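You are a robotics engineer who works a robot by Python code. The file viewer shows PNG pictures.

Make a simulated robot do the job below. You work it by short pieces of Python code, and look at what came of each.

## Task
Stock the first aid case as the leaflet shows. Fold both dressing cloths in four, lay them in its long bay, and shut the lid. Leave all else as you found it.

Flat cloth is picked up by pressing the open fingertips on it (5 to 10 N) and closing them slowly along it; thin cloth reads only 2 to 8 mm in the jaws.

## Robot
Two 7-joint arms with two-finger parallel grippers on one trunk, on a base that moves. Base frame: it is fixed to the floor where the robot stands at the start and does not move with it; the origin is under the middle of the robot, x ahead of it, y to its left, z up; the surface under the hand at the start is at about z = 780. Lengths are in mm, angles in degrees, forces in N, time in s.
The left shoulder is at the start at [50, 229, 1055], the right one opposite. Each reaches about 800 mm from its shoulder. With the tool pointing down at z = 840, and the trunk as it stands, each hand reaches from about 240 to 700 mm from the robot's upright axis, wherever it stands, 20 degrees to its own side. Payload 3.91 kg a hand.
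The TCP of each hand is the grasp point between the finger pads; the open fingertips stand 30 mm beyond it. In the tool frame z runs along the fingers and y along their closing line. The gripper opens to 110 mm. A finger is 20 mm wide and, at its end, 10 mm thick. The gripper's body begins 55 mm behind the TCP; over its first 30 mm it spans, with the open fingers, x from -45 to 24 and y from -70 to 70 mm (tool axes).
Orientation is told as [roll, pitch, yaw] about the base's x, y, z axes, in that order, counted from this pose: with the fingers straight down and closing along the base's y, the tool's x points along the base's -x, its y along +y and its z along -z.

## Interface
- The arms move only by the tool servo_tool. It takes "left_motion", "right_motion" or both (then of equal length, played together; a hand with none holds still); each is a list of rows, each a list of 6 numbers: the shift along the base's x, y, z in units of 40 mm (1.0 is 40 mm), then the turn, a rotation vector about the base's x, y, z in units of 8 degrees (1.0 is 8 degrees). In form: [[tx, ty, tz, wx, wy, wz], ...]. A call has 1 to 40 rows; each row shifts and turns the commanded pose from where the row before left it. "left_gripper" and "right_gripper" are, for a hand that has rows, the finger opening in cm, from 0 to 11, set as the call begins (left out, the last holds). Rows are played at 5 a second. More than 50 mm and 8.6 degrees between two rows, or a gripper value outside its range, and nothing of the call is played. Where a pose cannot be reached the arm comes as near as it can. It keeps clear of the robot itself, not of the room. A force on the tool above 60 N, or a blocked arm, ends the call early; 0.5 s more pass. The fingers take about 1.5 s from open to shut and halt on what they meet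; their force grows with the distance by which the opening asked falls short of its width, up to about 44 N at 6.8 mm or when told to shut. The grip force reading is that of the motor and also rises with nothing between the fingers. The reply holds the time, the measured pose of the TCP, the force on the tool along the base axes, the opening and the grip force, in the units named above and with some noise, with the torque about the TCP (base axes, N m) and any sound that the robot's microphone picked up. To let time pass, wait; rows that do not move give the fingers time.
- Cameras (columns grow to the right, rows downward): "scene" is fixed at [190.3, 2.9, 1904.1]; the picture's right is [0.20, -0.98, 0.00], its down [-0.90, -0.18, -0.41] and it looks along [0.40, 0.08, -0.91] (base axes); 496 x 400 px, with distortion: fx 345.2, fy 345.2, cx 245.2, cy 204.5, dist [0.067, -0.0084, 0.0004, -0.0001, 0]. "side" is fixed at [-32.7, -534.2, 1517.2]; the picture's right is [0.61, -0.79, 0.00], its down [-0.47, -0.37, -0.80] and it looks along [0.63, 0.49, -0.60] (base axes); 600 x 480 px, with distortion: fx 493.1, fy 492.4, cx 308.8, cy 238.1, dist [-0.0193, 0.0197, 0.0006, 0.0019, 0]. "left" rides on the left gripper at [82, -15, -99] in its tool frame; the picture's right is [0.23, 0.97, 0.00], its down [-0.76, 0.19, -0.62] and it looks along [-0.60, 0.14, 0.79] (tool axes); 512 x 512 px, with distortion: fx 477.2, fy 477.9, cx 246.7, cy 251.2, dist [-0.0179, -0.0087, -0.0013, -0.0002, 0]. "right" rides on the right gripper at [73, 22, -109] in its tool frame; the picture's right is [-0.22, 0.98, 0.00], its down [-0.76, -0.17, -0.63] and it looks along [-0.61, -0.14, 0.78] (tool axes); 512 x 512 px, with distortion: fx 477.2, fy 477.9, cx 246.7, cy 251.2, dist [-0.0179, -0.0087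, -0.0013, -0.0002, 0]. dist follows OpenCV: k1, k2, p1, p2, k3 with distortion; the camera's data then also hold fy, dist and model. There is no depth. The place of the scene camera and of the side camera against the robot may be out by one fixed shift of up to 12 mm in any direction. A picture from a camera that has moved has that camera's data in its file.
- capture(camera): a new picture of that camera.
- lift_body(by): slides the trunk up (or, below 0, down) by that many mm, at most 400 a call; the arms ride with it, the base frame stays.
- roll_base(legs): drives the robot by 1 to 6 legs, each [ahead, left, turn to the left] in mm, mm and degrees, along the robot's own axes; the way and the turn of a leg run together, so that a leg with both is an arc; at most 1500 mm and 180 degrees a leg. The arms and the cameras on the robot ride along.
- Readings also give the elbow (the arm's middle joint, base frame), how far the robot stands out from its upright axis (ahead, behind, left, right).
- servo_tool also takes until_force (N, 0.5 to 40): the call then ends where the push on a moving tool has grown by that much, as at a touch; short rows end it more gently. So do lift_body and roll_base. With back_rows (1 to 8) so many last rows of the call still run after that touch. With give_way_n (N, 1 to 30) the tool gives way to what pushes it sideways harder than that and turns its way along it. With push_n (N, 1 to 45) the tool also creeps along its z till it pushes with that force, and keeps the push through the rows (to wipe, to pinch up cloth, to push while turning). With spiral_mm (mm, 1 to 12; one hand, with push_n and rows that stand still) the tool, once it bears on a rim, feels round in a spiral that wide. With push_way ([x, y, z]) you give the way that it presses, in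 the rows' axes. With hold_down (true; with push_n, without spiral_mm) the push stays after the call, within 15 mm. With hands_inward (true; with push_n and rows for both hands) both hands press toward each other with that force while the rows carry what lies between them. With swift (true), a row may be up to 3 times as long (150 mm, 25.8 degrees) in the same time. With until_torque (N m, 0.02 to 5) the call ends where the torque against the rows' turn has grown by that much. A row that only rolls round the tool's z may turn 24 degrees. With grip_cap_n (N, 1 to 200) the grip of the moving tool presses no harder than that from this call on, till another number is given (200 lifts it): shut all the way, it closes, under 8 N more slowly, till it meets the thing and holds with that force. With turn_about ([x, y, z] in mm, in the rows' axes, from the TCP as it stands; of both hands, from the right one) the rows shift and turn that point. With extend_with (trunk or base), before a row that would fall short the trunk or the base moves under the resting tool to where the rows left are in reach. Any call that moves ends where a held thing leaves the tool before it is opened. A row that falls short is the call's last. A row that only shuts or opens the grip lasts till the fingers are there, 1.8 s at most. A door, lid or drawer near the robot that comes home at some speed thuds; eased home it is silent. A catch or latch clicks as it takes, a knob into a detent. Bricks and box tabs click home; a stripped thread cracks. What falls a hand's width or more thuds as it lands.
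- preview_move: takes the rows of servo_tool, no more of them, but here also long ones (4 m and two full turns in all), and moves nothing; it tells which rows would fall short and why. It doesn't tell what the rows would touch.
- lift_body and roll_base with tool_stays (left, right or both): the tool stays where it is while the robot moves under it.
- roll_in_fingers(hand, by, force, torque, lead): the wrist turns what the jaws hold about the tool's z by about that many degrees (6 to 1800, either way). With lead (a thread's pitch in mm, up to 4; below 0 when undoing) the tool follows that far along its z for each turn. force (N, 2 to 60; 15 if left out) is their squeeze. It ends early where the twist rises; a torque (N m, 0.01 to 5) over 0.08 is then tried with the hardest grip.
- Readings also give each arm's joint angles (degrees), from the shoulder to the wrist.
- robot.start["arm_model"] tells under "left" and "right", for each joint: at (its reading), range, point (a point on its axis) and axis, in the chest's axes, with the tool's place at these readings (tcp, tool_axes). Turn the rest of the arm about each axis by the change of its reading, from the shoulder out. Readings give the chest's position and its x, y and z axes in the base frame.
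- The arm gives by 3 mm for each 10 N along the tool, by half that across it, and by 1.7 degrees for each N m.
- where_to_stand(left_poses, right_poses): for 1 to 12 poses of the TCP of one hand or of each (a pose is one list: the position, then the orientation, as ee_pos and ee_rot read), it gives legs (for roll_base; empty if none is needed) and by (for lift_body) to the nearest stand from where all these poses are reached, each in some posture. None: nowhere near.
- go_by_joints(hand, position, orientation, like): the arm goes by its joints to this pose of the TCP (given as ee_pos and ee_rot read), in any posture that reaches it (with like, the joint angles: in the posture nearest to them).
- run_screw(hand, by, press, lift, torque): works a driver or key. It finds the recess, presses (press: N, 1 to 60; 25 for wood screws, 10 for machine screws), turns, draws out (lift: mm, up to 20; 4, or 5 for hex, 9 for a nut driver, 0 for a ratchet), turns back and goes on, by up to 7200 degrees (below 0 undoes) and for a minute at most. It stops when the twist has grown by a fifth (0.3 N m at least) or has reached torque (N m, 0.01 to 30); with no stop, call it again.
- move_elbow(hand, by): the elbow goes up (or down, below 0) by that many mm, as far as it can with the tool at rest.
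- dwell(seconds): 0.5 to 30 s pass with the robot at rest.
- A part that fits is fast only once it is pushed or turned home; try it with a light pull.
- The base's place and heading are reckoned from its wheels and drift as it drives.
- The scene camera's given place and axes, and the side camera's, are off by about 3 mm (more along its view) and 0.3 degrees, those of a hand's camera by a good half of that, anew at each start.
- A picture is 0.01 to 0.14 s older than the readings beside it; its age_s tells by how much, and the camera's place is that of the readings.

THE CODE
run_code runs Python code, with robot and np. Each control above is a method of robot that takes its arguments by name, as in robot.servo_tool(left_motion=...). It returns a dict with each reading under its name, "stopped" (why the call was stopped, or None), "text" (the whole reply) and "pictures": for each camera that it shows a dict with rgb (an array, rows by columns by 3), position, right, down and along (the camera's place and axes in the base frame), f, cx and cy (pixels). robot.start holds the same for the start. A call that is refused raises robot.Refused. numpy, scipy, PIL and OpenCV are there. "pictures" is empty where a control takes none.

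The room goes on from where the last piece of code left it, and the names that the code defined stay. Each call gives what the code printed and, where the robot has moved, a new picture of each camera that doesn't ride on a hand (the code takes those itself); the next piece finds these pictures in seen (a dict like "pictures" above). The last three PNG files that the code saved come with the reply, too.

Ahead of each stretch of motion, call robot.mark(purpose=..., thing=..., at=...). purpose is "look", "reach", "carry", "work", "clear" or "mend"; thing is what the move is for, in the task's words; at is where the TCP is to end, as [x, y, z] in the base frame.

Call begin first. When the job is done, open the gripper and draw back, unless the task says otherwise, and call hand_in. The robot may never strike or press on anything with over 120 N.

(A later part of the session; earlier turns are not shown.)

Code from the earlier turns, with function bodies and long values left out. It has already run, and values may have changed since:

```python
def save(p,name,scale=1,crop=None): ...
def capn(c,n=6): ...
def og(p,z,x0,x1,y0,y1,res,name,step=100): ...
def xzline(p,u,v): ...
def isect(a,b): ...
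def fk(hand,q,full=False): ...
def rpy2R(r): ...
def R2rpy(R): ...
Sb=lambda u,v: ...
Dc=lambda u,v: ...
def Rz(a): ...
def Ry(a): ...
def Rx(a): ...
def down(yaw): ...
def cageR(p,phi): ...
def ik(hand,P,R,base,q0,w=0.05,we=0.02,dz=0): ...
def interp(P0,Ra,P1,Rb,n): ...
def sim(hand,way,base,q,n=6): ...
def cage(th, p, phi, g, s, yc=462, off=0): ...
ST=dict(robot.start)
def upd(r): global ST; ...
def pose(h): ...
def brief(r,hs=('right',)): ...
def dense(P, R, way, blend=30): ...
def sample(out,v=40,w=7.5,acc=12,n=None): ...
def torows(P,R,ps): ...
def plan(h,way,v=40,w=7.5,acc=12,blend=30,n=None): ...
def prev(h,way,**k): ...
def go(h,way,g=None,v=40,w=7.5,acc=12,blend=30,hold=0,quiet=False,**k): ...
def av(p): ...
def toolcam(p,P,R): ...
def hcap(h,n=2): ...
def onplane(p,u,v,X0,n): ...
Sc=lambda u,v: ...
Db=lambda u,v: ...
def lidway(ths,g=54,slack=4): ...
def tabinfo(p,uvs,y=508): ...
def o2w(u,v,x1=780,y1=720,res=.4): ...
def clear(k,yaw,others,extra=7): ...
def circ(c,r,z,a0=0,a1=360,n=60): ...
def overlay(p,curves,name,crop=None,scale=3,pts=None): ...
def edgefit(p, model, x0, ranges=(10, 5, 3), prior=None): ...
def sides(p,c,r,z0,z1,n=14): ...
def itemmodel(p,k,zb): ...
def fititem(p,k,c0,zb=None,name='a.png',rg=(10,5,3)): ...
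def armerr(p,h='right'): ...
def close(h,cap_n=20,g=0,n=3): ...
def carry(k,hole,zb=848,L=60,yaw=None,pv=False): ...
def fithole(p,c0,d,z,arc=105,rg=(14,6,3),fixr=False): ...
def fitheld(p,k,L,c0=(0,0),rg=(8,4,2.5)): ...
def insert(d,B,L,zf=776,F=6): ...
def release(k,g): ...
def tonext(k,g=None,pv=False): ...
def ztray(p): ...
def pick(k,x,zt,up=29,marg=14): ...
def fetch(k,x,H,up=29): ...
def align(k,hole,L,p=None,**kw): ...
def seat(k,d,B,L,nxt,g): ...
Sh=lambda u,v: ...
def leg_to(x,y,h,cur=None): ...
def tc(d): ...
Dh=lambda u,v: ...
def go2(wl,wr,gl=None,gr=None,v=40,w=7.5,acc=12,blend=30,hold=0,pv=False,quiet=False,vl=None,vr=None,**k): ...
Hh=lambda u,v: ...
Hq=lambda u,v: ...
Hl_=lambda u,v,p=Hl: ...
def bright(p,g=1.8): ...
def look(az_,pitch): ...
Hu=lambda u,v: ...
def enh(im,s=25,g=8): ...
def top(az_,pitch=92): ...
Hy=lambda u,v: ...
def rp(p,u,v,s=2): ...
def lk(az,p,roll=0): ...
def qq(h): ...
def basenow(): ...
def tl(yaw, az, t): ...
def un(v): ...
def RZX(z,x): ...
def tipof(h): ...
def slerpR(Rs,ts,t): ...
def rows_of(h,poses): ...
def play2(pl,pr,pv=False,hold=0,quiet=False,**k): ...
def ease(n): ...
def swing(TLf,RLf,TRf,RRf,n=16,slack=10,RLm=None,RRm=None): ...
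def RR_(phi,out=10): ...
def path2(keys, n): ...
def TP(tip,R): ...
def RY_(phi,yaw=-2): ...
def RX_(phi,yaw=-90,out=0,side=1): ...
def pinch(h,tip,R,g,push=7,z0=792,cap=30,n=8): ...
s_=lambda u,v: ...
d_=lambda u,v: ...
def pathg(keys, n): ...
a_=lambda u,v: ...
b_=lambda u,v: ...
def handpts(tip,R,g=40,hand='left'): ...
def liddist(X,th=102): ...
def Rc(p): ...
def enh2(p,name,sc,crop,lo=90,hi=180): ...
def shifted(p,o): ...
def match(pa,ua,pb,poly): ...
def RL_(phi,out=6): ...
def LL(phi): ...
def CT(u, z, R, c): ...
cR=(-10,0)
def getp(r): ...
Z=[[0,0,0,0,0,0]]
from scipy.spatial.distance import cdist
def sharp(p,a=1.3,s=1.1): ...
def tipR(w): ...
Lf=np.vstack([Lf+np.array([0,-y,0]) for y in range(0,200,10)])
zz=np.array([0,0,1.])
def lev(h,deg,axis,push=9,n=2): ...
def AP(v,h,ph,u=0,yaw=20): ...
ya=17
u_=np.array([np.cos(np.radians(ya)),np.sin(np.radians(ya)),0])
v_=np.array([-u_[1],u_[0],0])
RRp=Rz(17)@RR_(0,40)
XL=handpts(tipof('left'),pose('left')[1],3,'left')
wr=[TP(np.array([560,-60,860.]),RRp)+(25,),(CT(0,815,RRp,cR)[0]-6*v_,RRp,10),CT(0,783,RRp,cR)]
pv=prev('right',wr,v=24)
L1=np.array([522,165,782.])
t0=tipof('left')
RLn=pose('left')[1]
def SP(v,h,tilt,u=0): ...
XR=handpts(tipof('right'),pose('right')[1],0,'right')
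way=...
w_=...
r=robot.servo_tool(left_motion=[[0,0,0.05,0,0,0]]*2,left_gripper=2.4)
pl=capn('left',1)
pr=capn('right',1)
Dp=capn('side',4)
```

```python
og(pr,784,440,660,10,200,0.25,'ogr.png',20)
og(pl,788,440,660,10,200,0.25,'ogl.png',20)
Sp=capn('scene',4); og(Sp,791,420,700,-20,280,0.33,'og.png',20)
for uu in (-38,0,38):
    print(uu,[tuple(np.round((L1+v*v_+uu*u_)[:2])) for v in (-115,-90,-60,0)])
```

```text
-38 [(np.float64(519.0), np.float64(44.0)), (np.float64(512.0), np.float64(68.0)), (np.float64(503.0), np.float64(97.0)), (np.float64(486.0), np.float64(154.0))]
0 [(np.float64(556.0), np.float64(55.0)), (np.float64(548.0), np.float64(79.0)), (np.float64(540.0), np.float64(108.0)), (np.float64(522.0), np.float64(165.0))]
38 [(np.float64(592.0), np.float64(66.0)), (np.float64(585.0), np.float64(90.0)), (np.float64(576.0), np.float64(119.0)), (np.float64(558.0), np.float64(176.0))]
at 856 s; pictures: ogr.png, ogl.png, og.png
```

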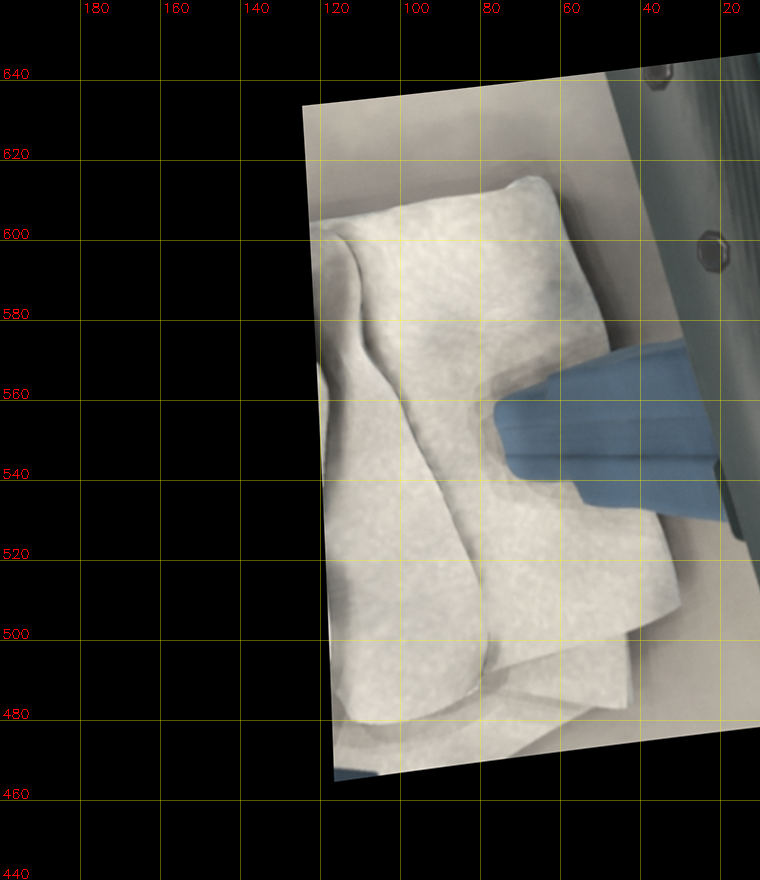

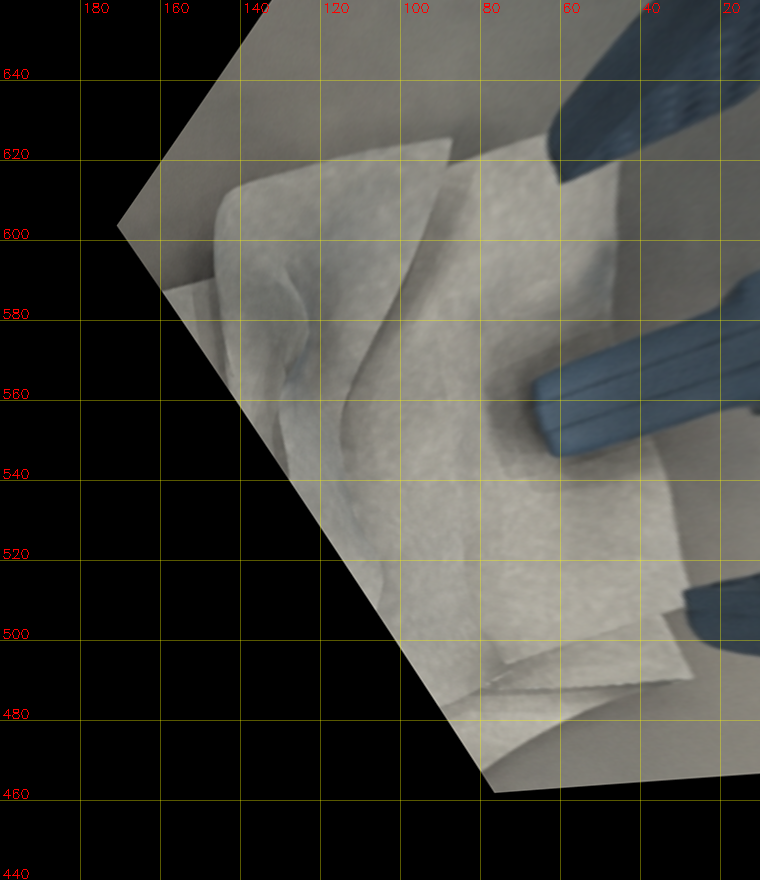

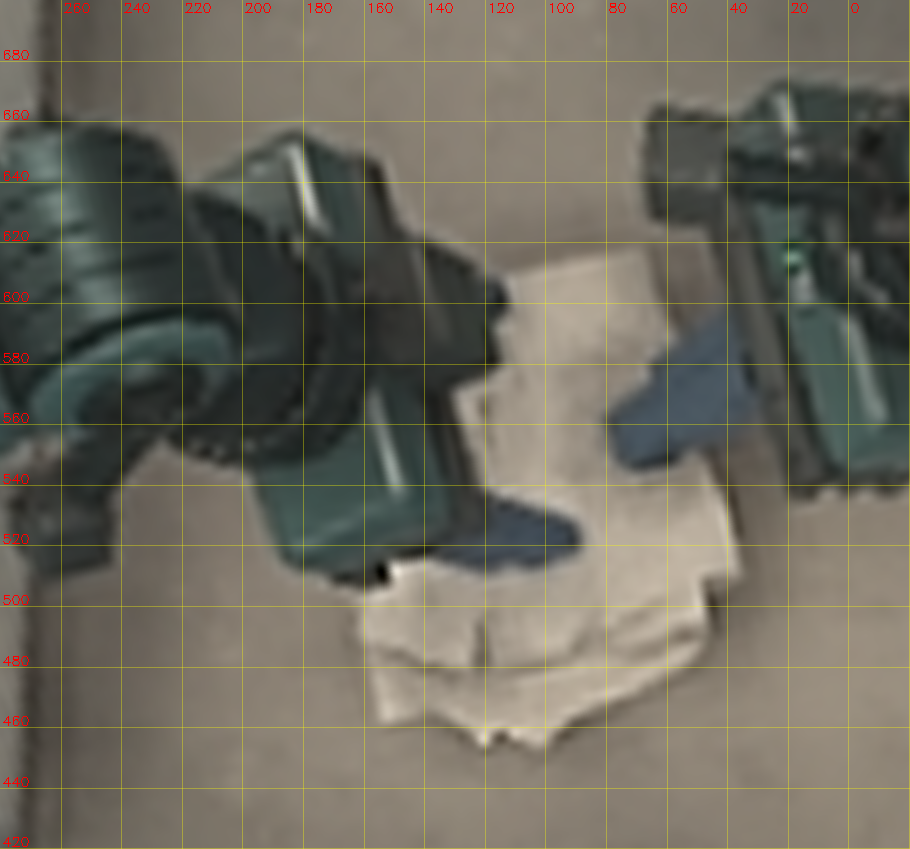

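```python
def SC(v,z,tilt,u=2):
    R=Rz(17)@RR_(0,-tilt); c=np.array([L1[0],L1[1],0])+v*v_+u*u_+z*zz
    return (c-R@np.array([10,0,30.]),R)
way=[SC(-92,830,28)+(8,),SC(-94,786,28)]
robot.mark(purpose='work',thing='white dressing cloth',at=[float(x) for x in SC(15,784,3)[0]])
go('left',way,g=60,v=18)
way=[SC(-84,784.5,26)+(3,),SC(-45,784.5,16)]
go('left',way,v=8,push_n=2.5,push_way=[0,0,-1])
PL,RLn=pose('left'); print(PL+RLn@np.array([10,0,30.]),ST['left_torque'],ST['right_force'])
pl=capn('left',1); save(pl,'l.png',2)
pr=capn('right',1); save(pr,'r.png',2)
Dp=capn('side',4); save(Dp,'side.png',6,(170,205,340,315))
```

```text
t=857.2 stop=None | left [550.3  80.4 817.1] [  0.  -27.9 -72.9] F[ 3.1 -1.9  1.9] gap 60.3 grip 0.1 q[ 75  24 -83  90  80 -64  -8]
   left joints allow a turn about the tool's z of: [160.0, -180.0]
   stops so far: 1
t=858.9 stop=None | left [536.9 121.7 816.6] [  0.1 -16.3 -72.9] F[ 4.  -3.9  4.1] gap 60.1 grip 0.1 q[ 79  26 -85  93  82 -74  -6]
   left joints allow a turn about the tool's z of: [160.0, -180.0]
   stops so far: 1
[536.6 122.8 785. ] [0.31, 0.28, -0.16] [-1.3, 1.3, 9.1]
at 859 s; pictures: scene, side, l.png, r.png, side.png
```

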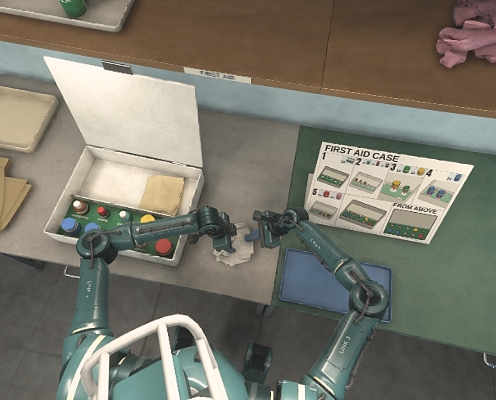

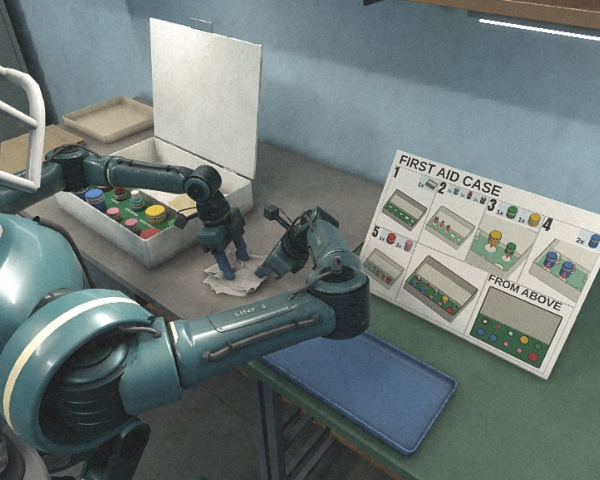

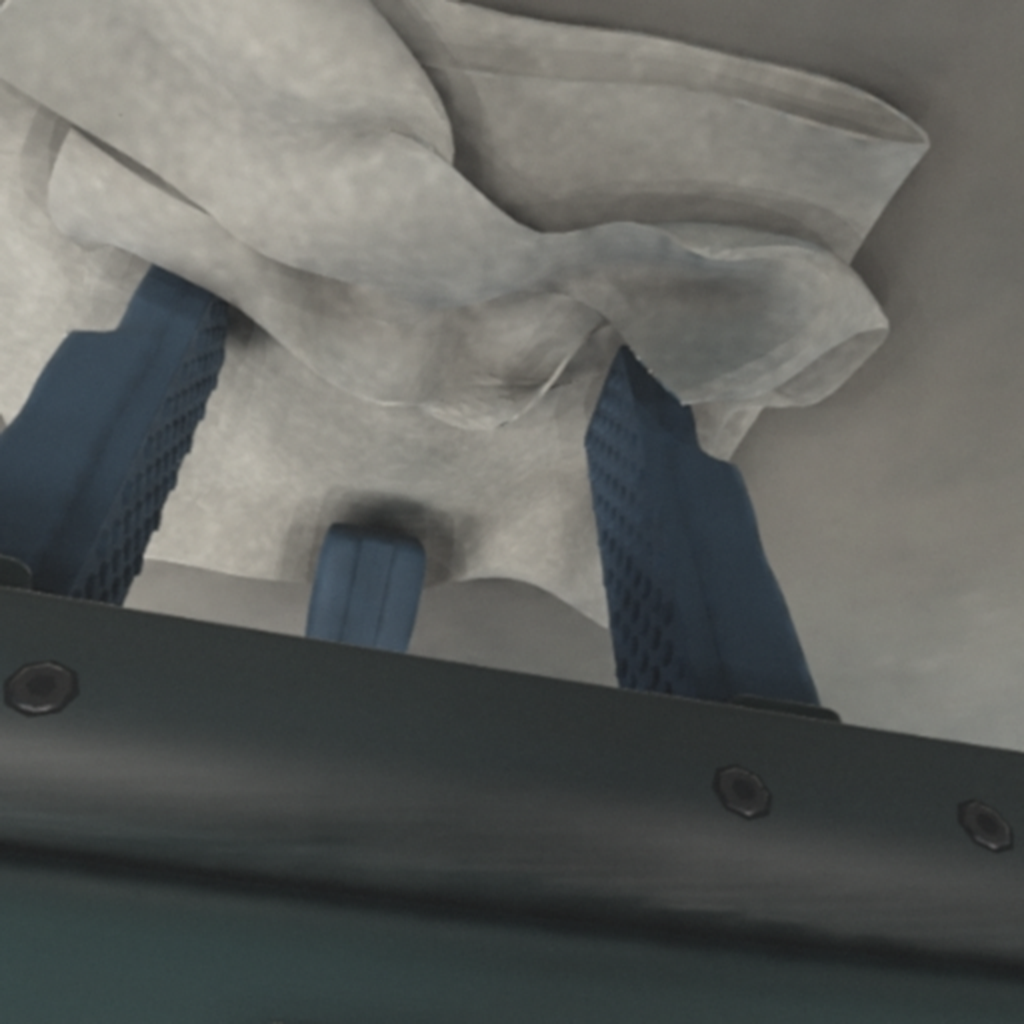

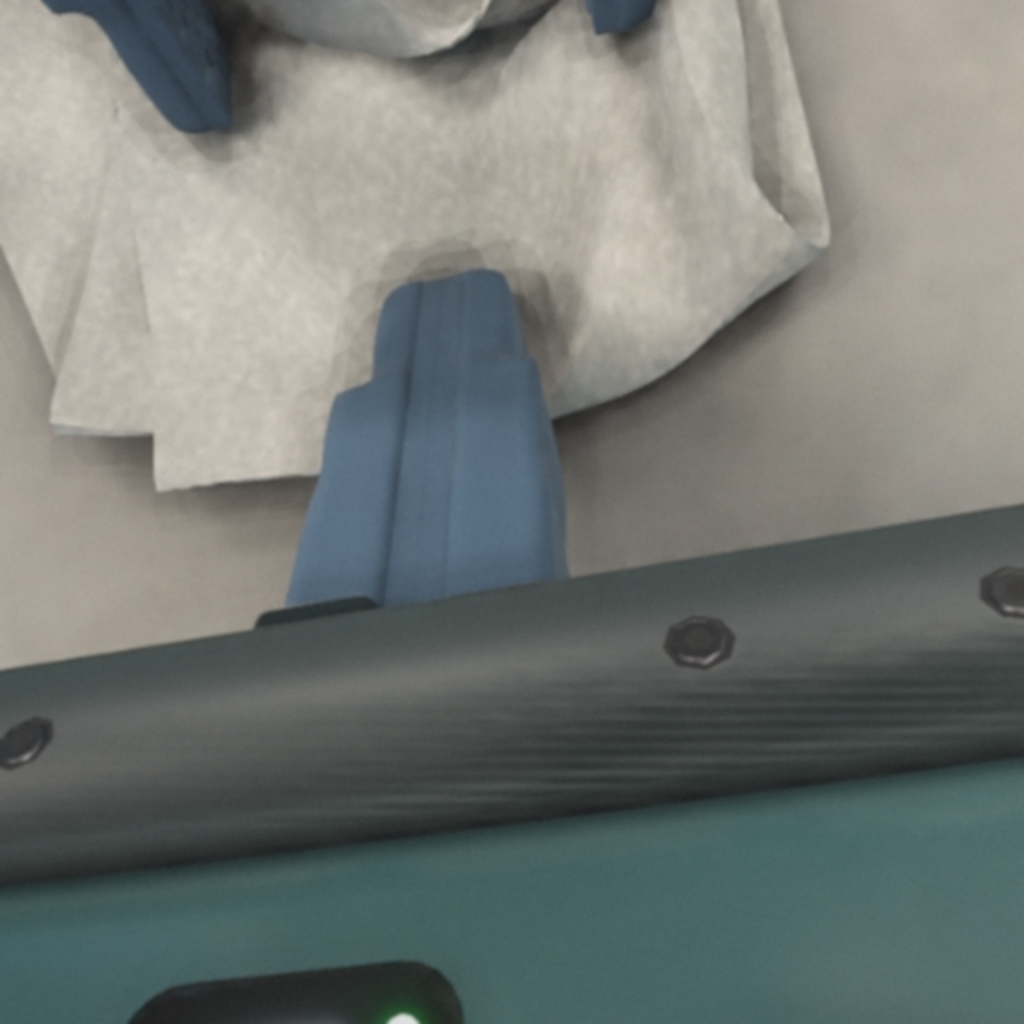

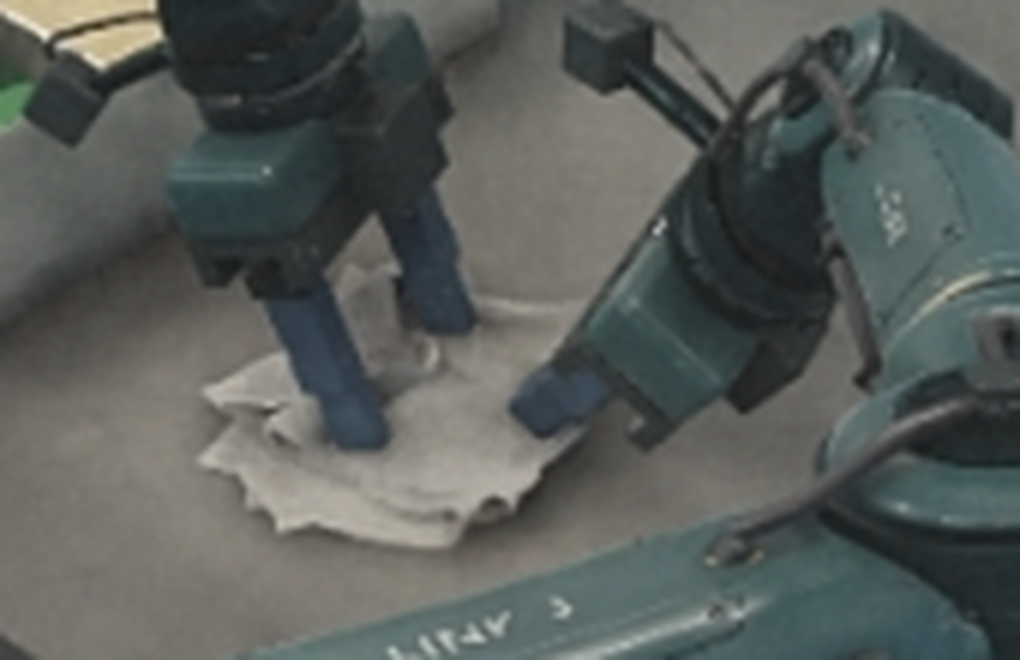

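```python
way=[SC(-42,786.8,15.5)+(1.5,),SC(-10,786.5,8)+(4,),SC(28,786,1)]
for w_ in way: print(liddist(handpts(tipR(w_),w_[1],60,'left')))
go('left',way,v=8)
pl=capn('left',1); save(pl,'l.png',2)
pr=capn('right',1); save(pr,'r.png',2)
Dp=capn('side',4); save(Dp,'side.png',6,(170,205,340,315))
```

```text
(173, 15, 787)
(171, 23, 786)
(171, 29, 786)
t=861.5 stop=None | left [518.6 183.1 816. ] [ -0.1  -1.  -73. ] F[ 4.2 -2.6  2.2] gap 60.1 grip 0.0 q[ 82  28 -88  95  83 -87  -6]
   left joints allow a turn about the tool's z of: [160.0, -180.0]
   stops so far: 1
at 862 s; pictures: scene, side, l.png, r.png, side.png
```

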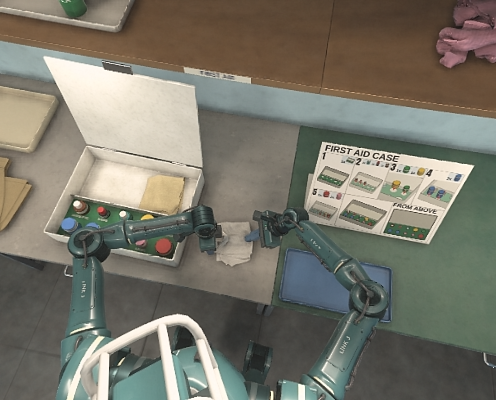

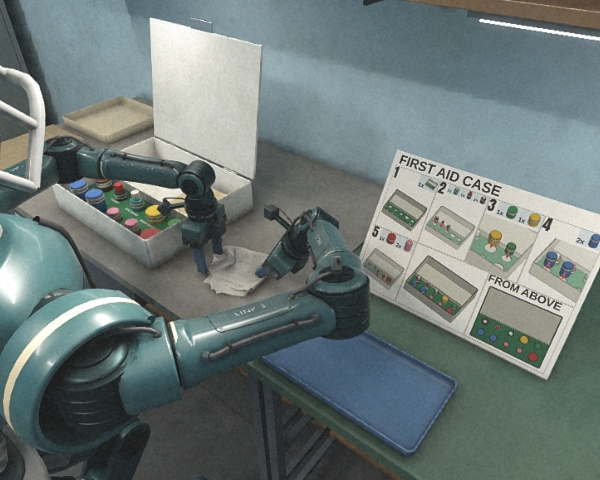

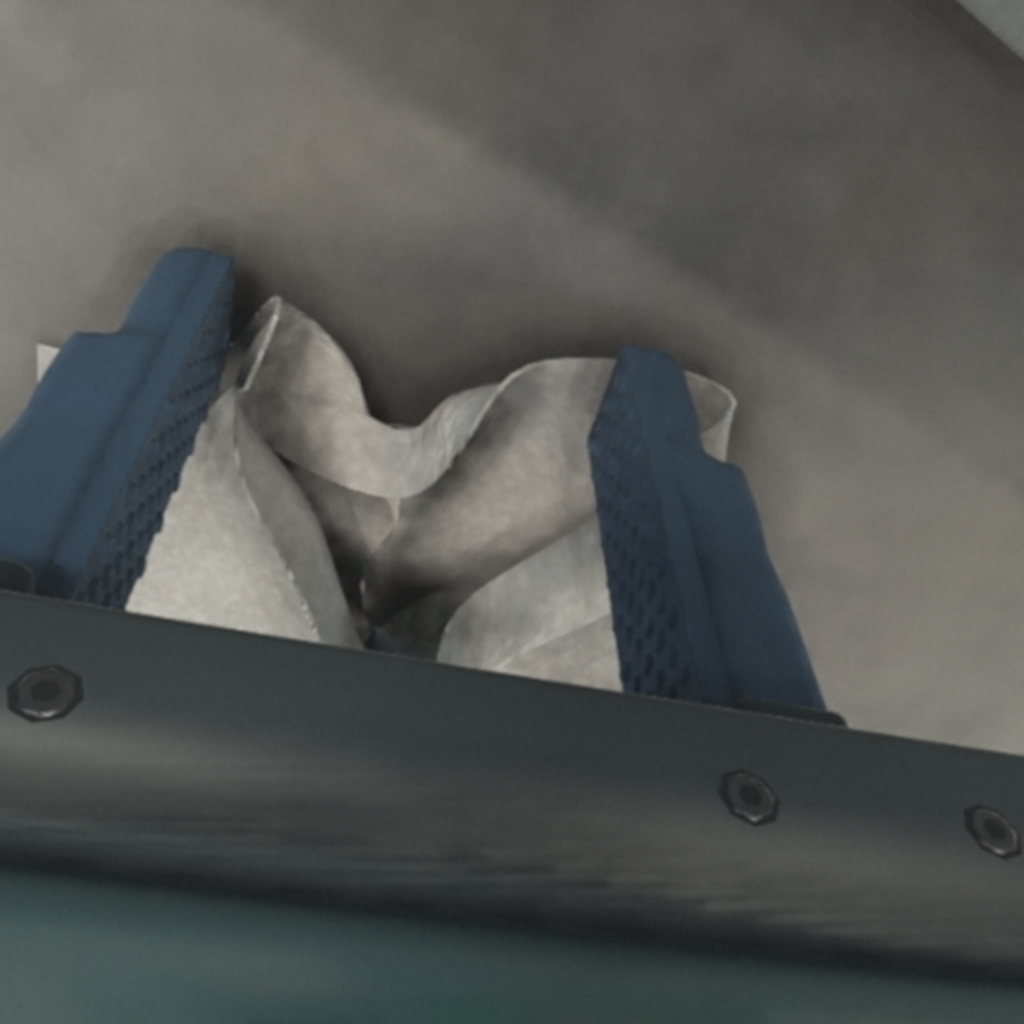

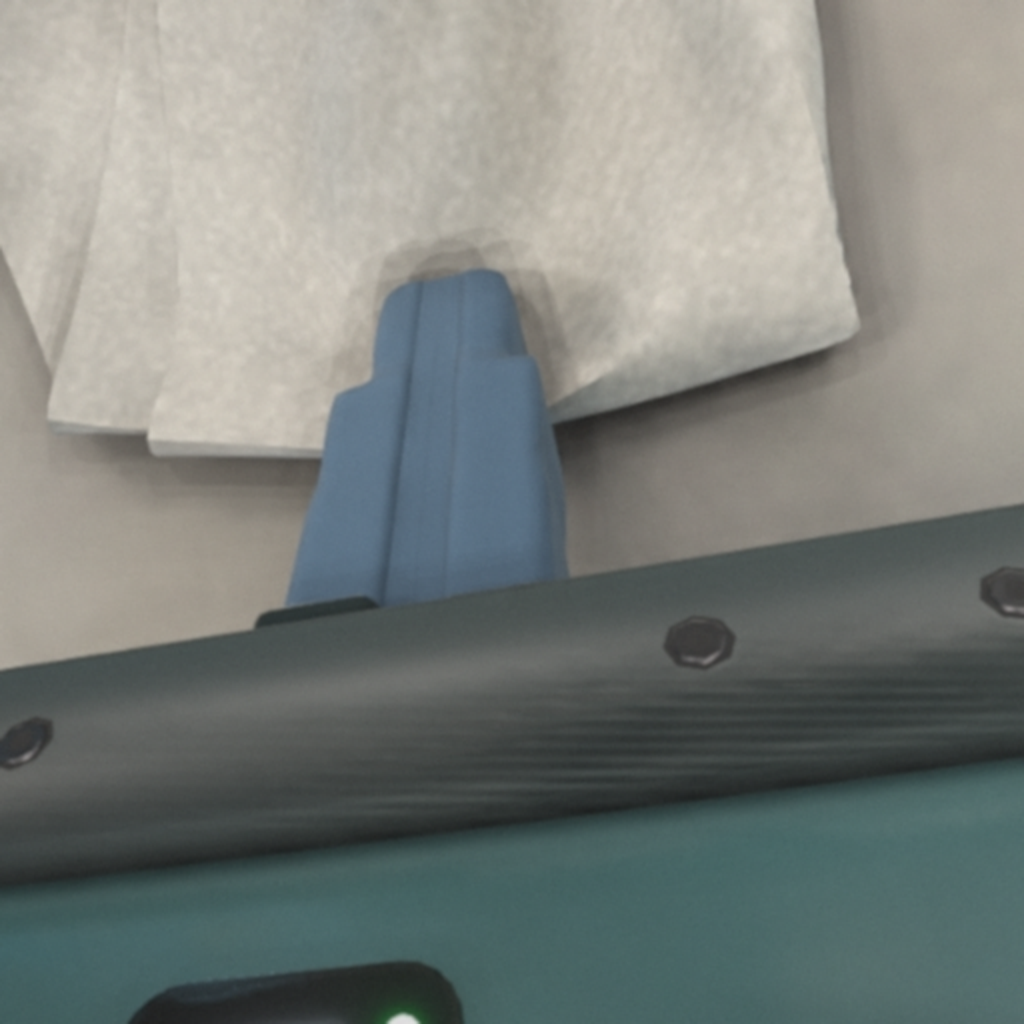

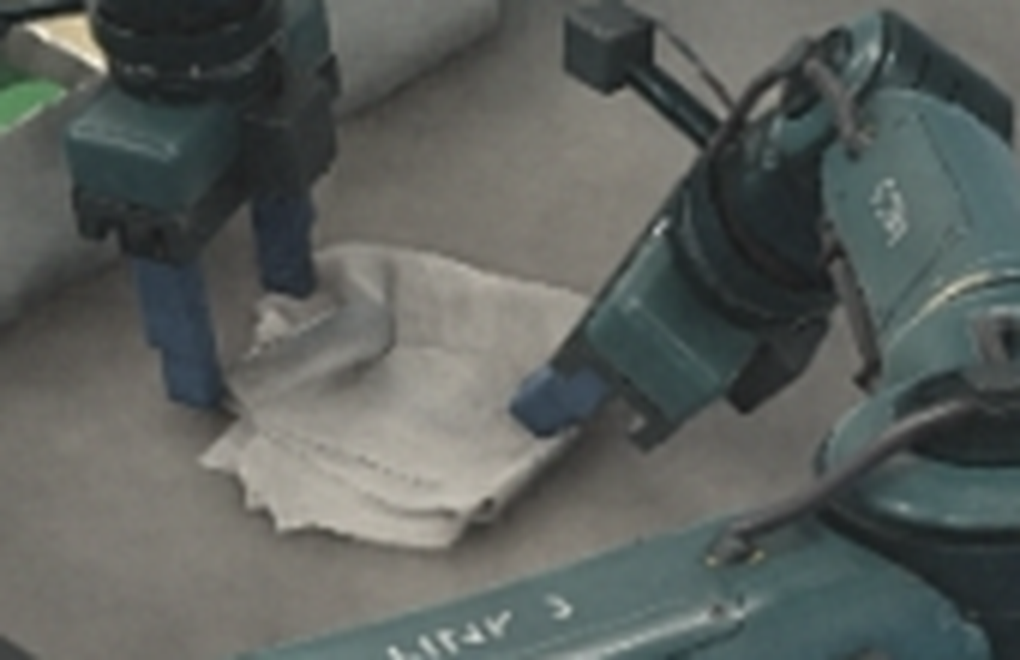

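```python
robot.mark(purpose='work',thing='white dressing cloth',at=[float(x) for x in SC(24,786,2,0)[0]])
way=[SC(30,822,2)]
go('left',way,v=24,quiet=True)
way=[SC(5,838,8,0)+(12,),SC(-75,834,24,-2)+(14,),SC(-86,800,26,-2)]
for w_ in way: 
    X=handpts(tipR(w_),w_[1],14,'left'); print(round(cdist(X,XR).min()),liddist(X))
go('left',way,g=14,v=22)
pl=capn('left',1); save(pl,'l.png',2)
Dp=capn('side',4); save(Dp,'side.png',6,(170,205,340,315))
og(pl,795,440,660,30,220,0.25,'ogl.png',20)
```

```text
77 (180, 67, 838)
25 (186, 50, 834)
7 (183, 42, 800)
t=864.6 stop=None | left [543.8  86.2 831.7] [ -0.1 -26.  -73. ] F[ 3.4 -1.8  1.8] gap 14.1 grip 0.1 q[ 77  24 -82  92  81 -67  -6]
   left joints allow a turn about the tool's z of: [160.0, -180.0]
   stops so far: 1
at 865 s; pictures: scene, side, l.png, side.png, ogl.png
```

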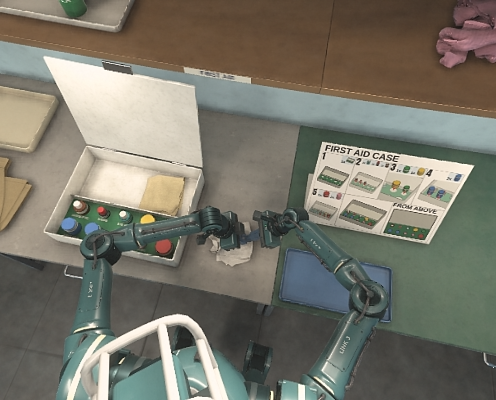

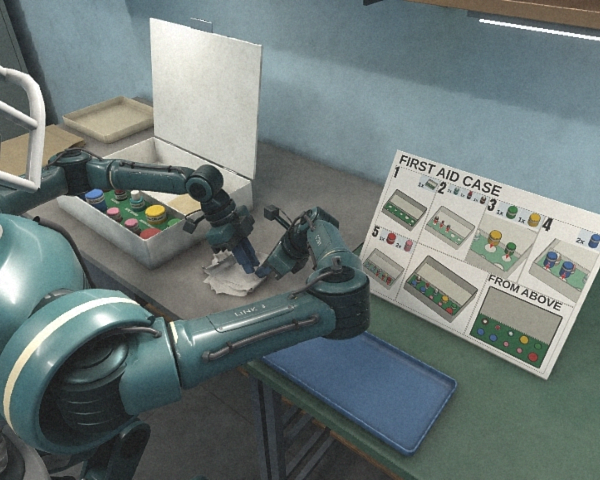

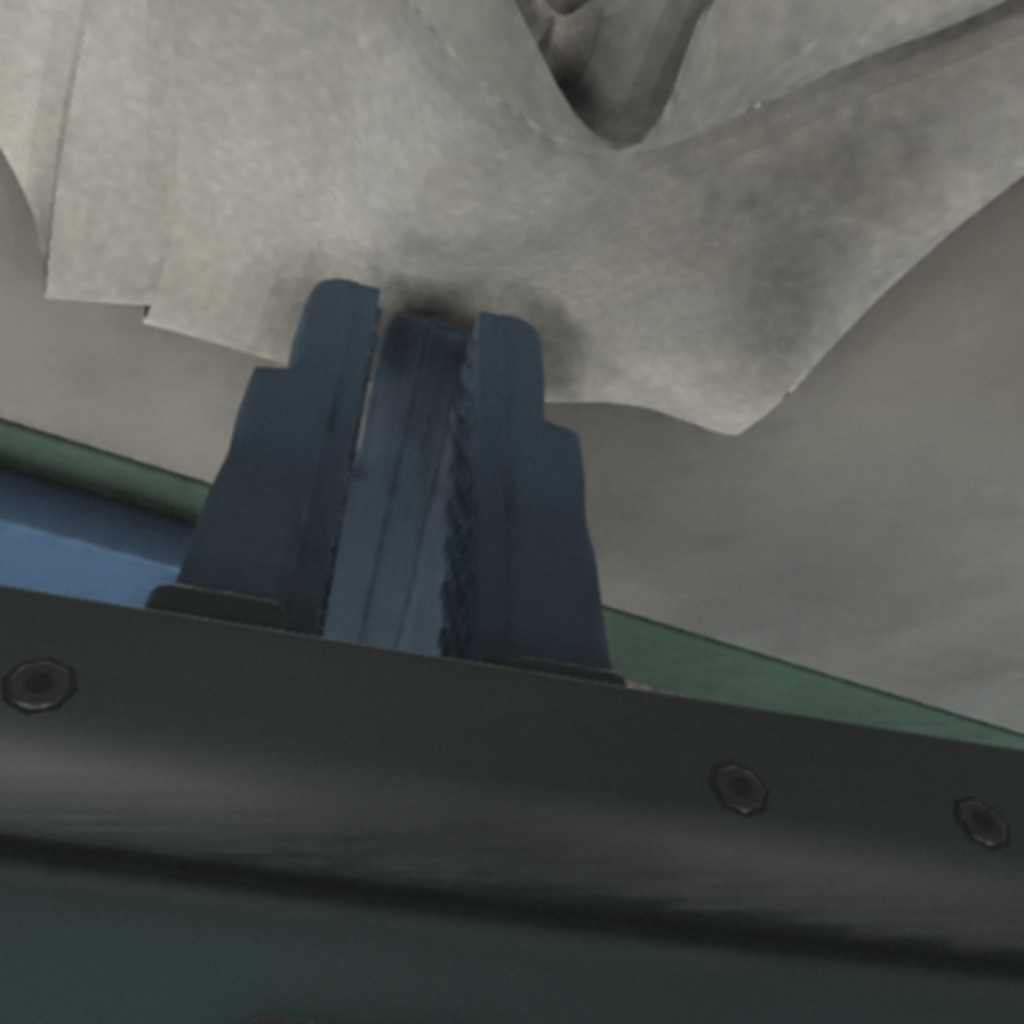

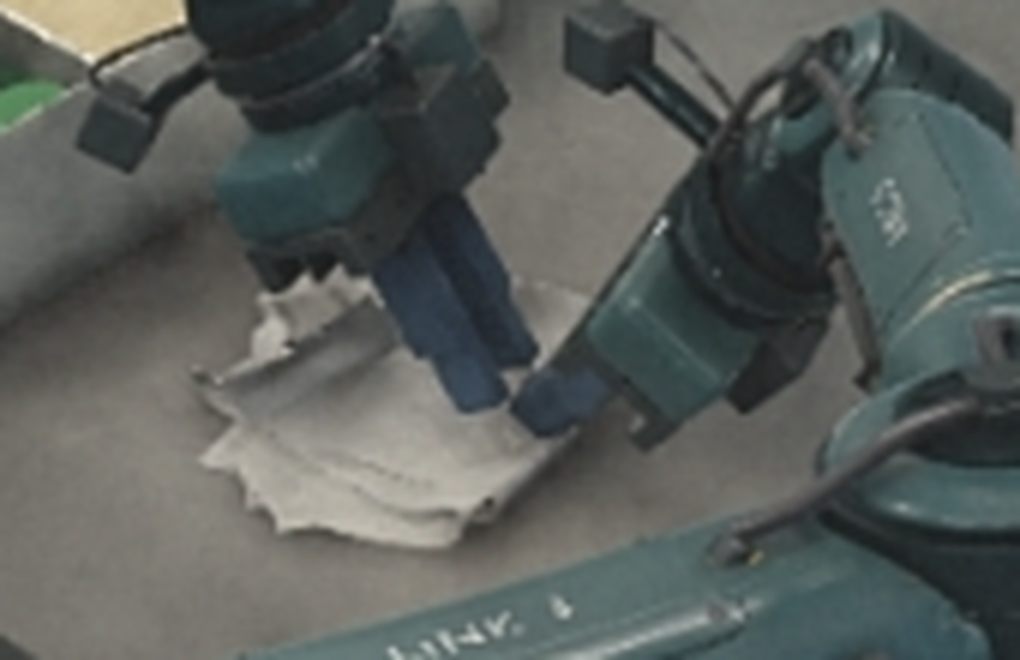

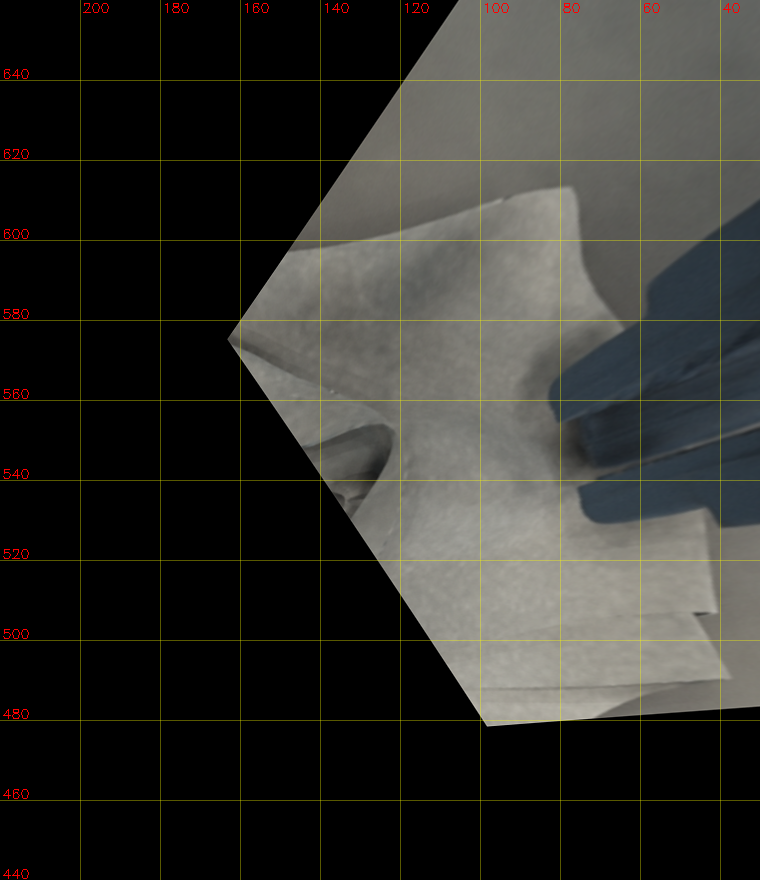

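```python
way=[SC(-70,786.3,22,13)+(5,),SC(-35,786,14,11)+(4,),SC(-5,786,7,8)+(4,),SC(32,785.5,1,6)]
for w_ in way: 
    X=handpts(tipR(w_),w_[1],4,'left'); print(round(cdist(X,XR).min()),liddist(X))
go('left',way,g=4,v=9)
pl=capn('left',1); save(pl,'l.png',2)
pr=capn('right',1); save(pr,'r.png',2)
Dp=capn('side',4); save(Dp,'side.png',6,(170,205,340,315))
```

```text
11 (165, 27, 786)
41 (164, 12, 786)
71 (165, 25, 786)
94 (167, 24, 786)
t=867.9 stop=None | left [521.6 188.5 816. ] [  0.3  -1.  -72.7] F[ 4.2 -2.5  1.8] gap 4.3 grip 0.2 q[ 83  29 -89  95  83 -87  -7]
   left joints allow a turn about the tool's z of: [160.0, -180.0]
   stops so far: 1
at 868 s; pictures: scene, side, l.png, r.png, side.png
```

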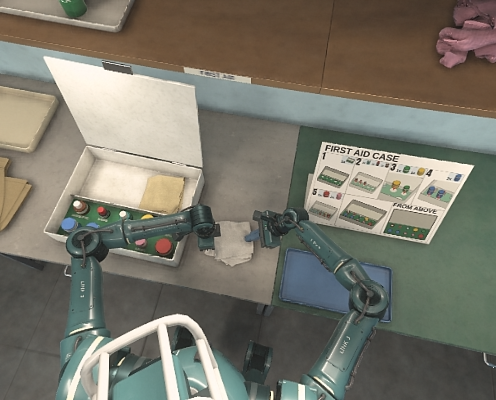

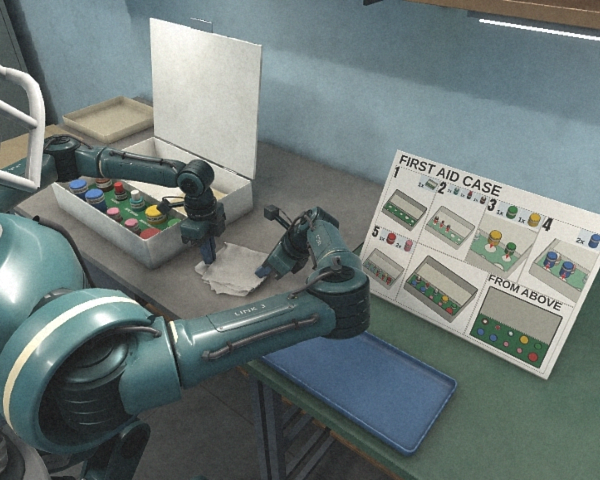

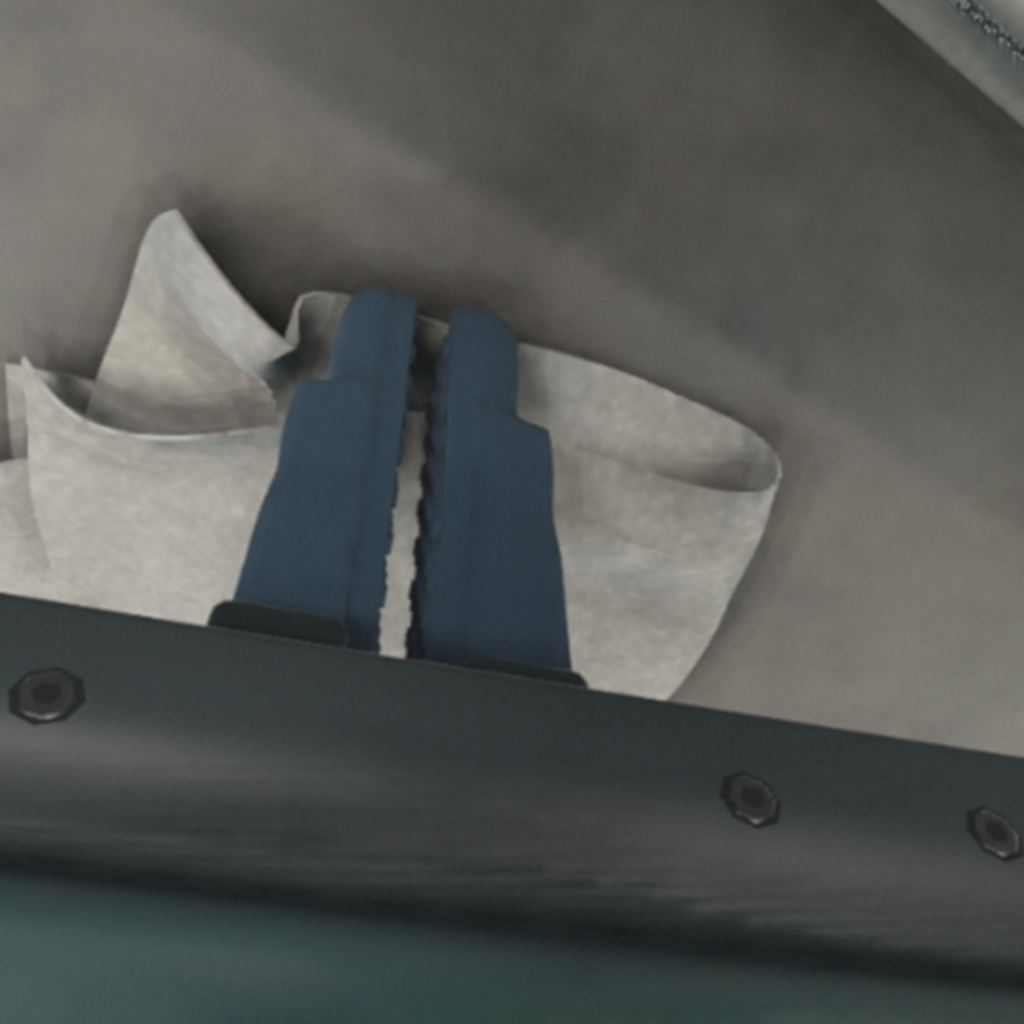

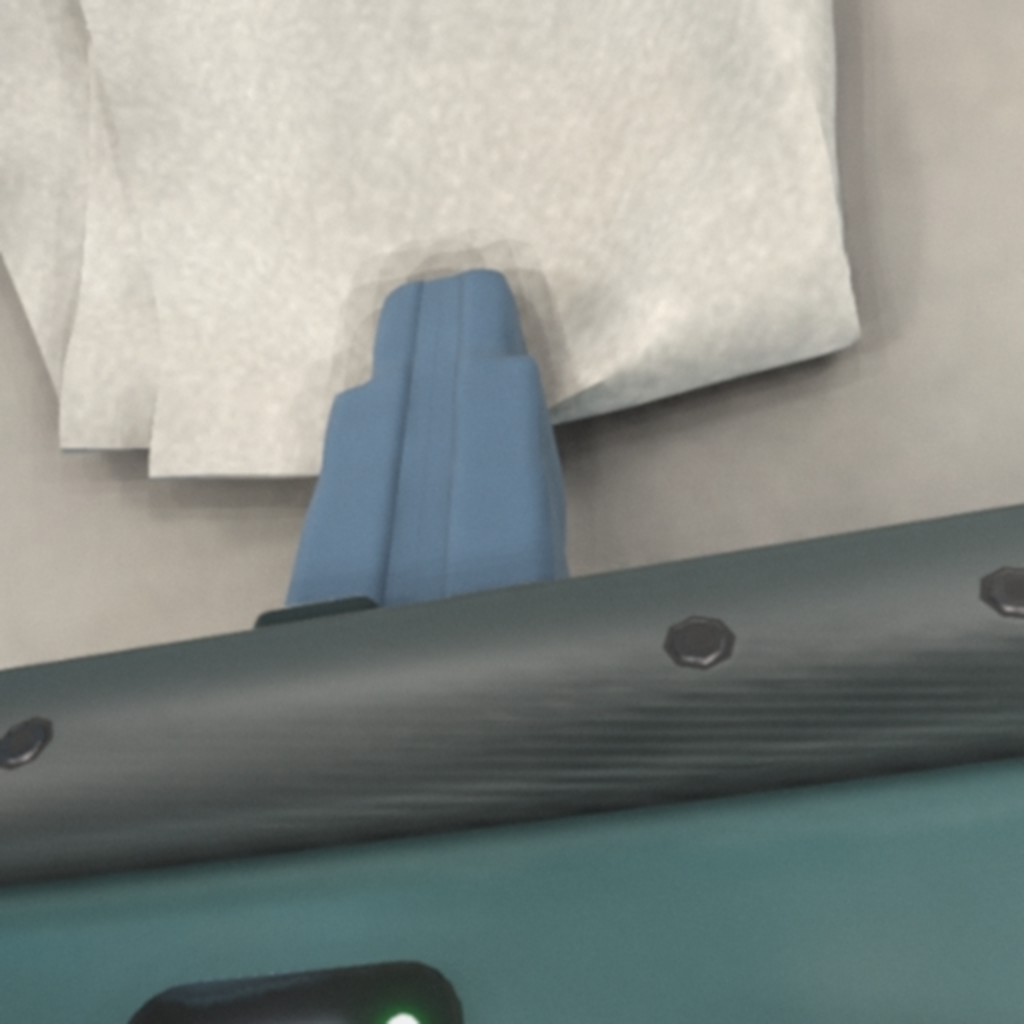

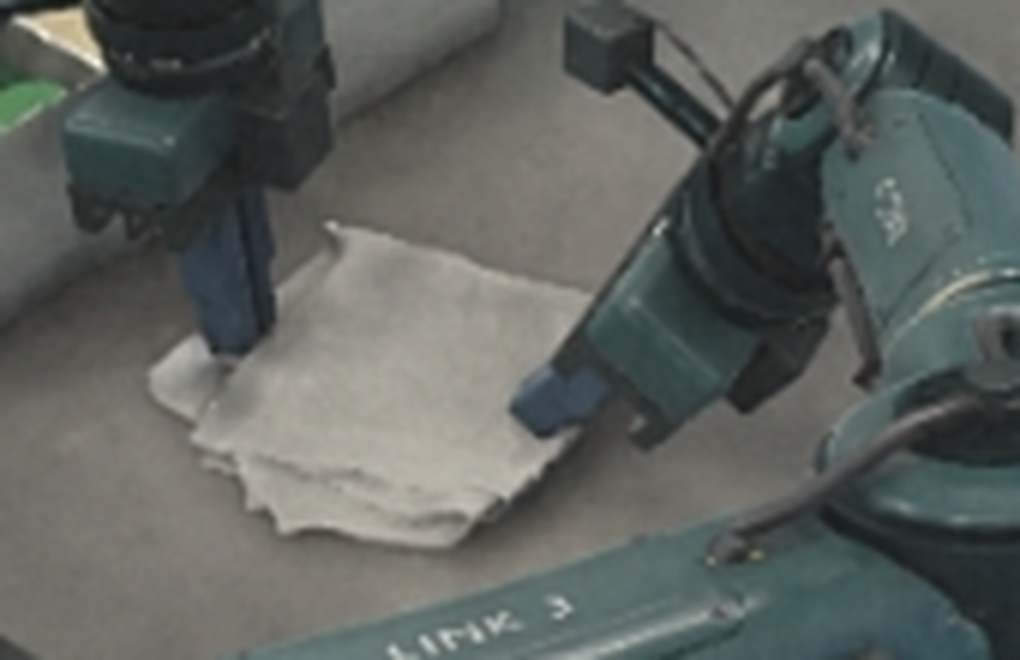

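```python
robot.mark(purpose='clear',thing='white dressing cloth',at=[525.,200.,905.])
go('left',[SC(34,815,1,6)+(10,),SC(40,875,0,6)],v=24,quiet=True)
pl=capn('left',1); save(pl,'l.png',2)
Dp=capn('side',8); Sp=capn('scene',8)
og(pl,784,420,660,20,260,0.25,'ogl.png',20)
og(sharp(Sp),789,420,660,20,260,0.25,'og.png',20)
save(sharp(Dp),'side.png',8,(180,225,300,310))
```

```text
at 869 s; pictures: scene, side, ogl.png, og.png, side.png
```

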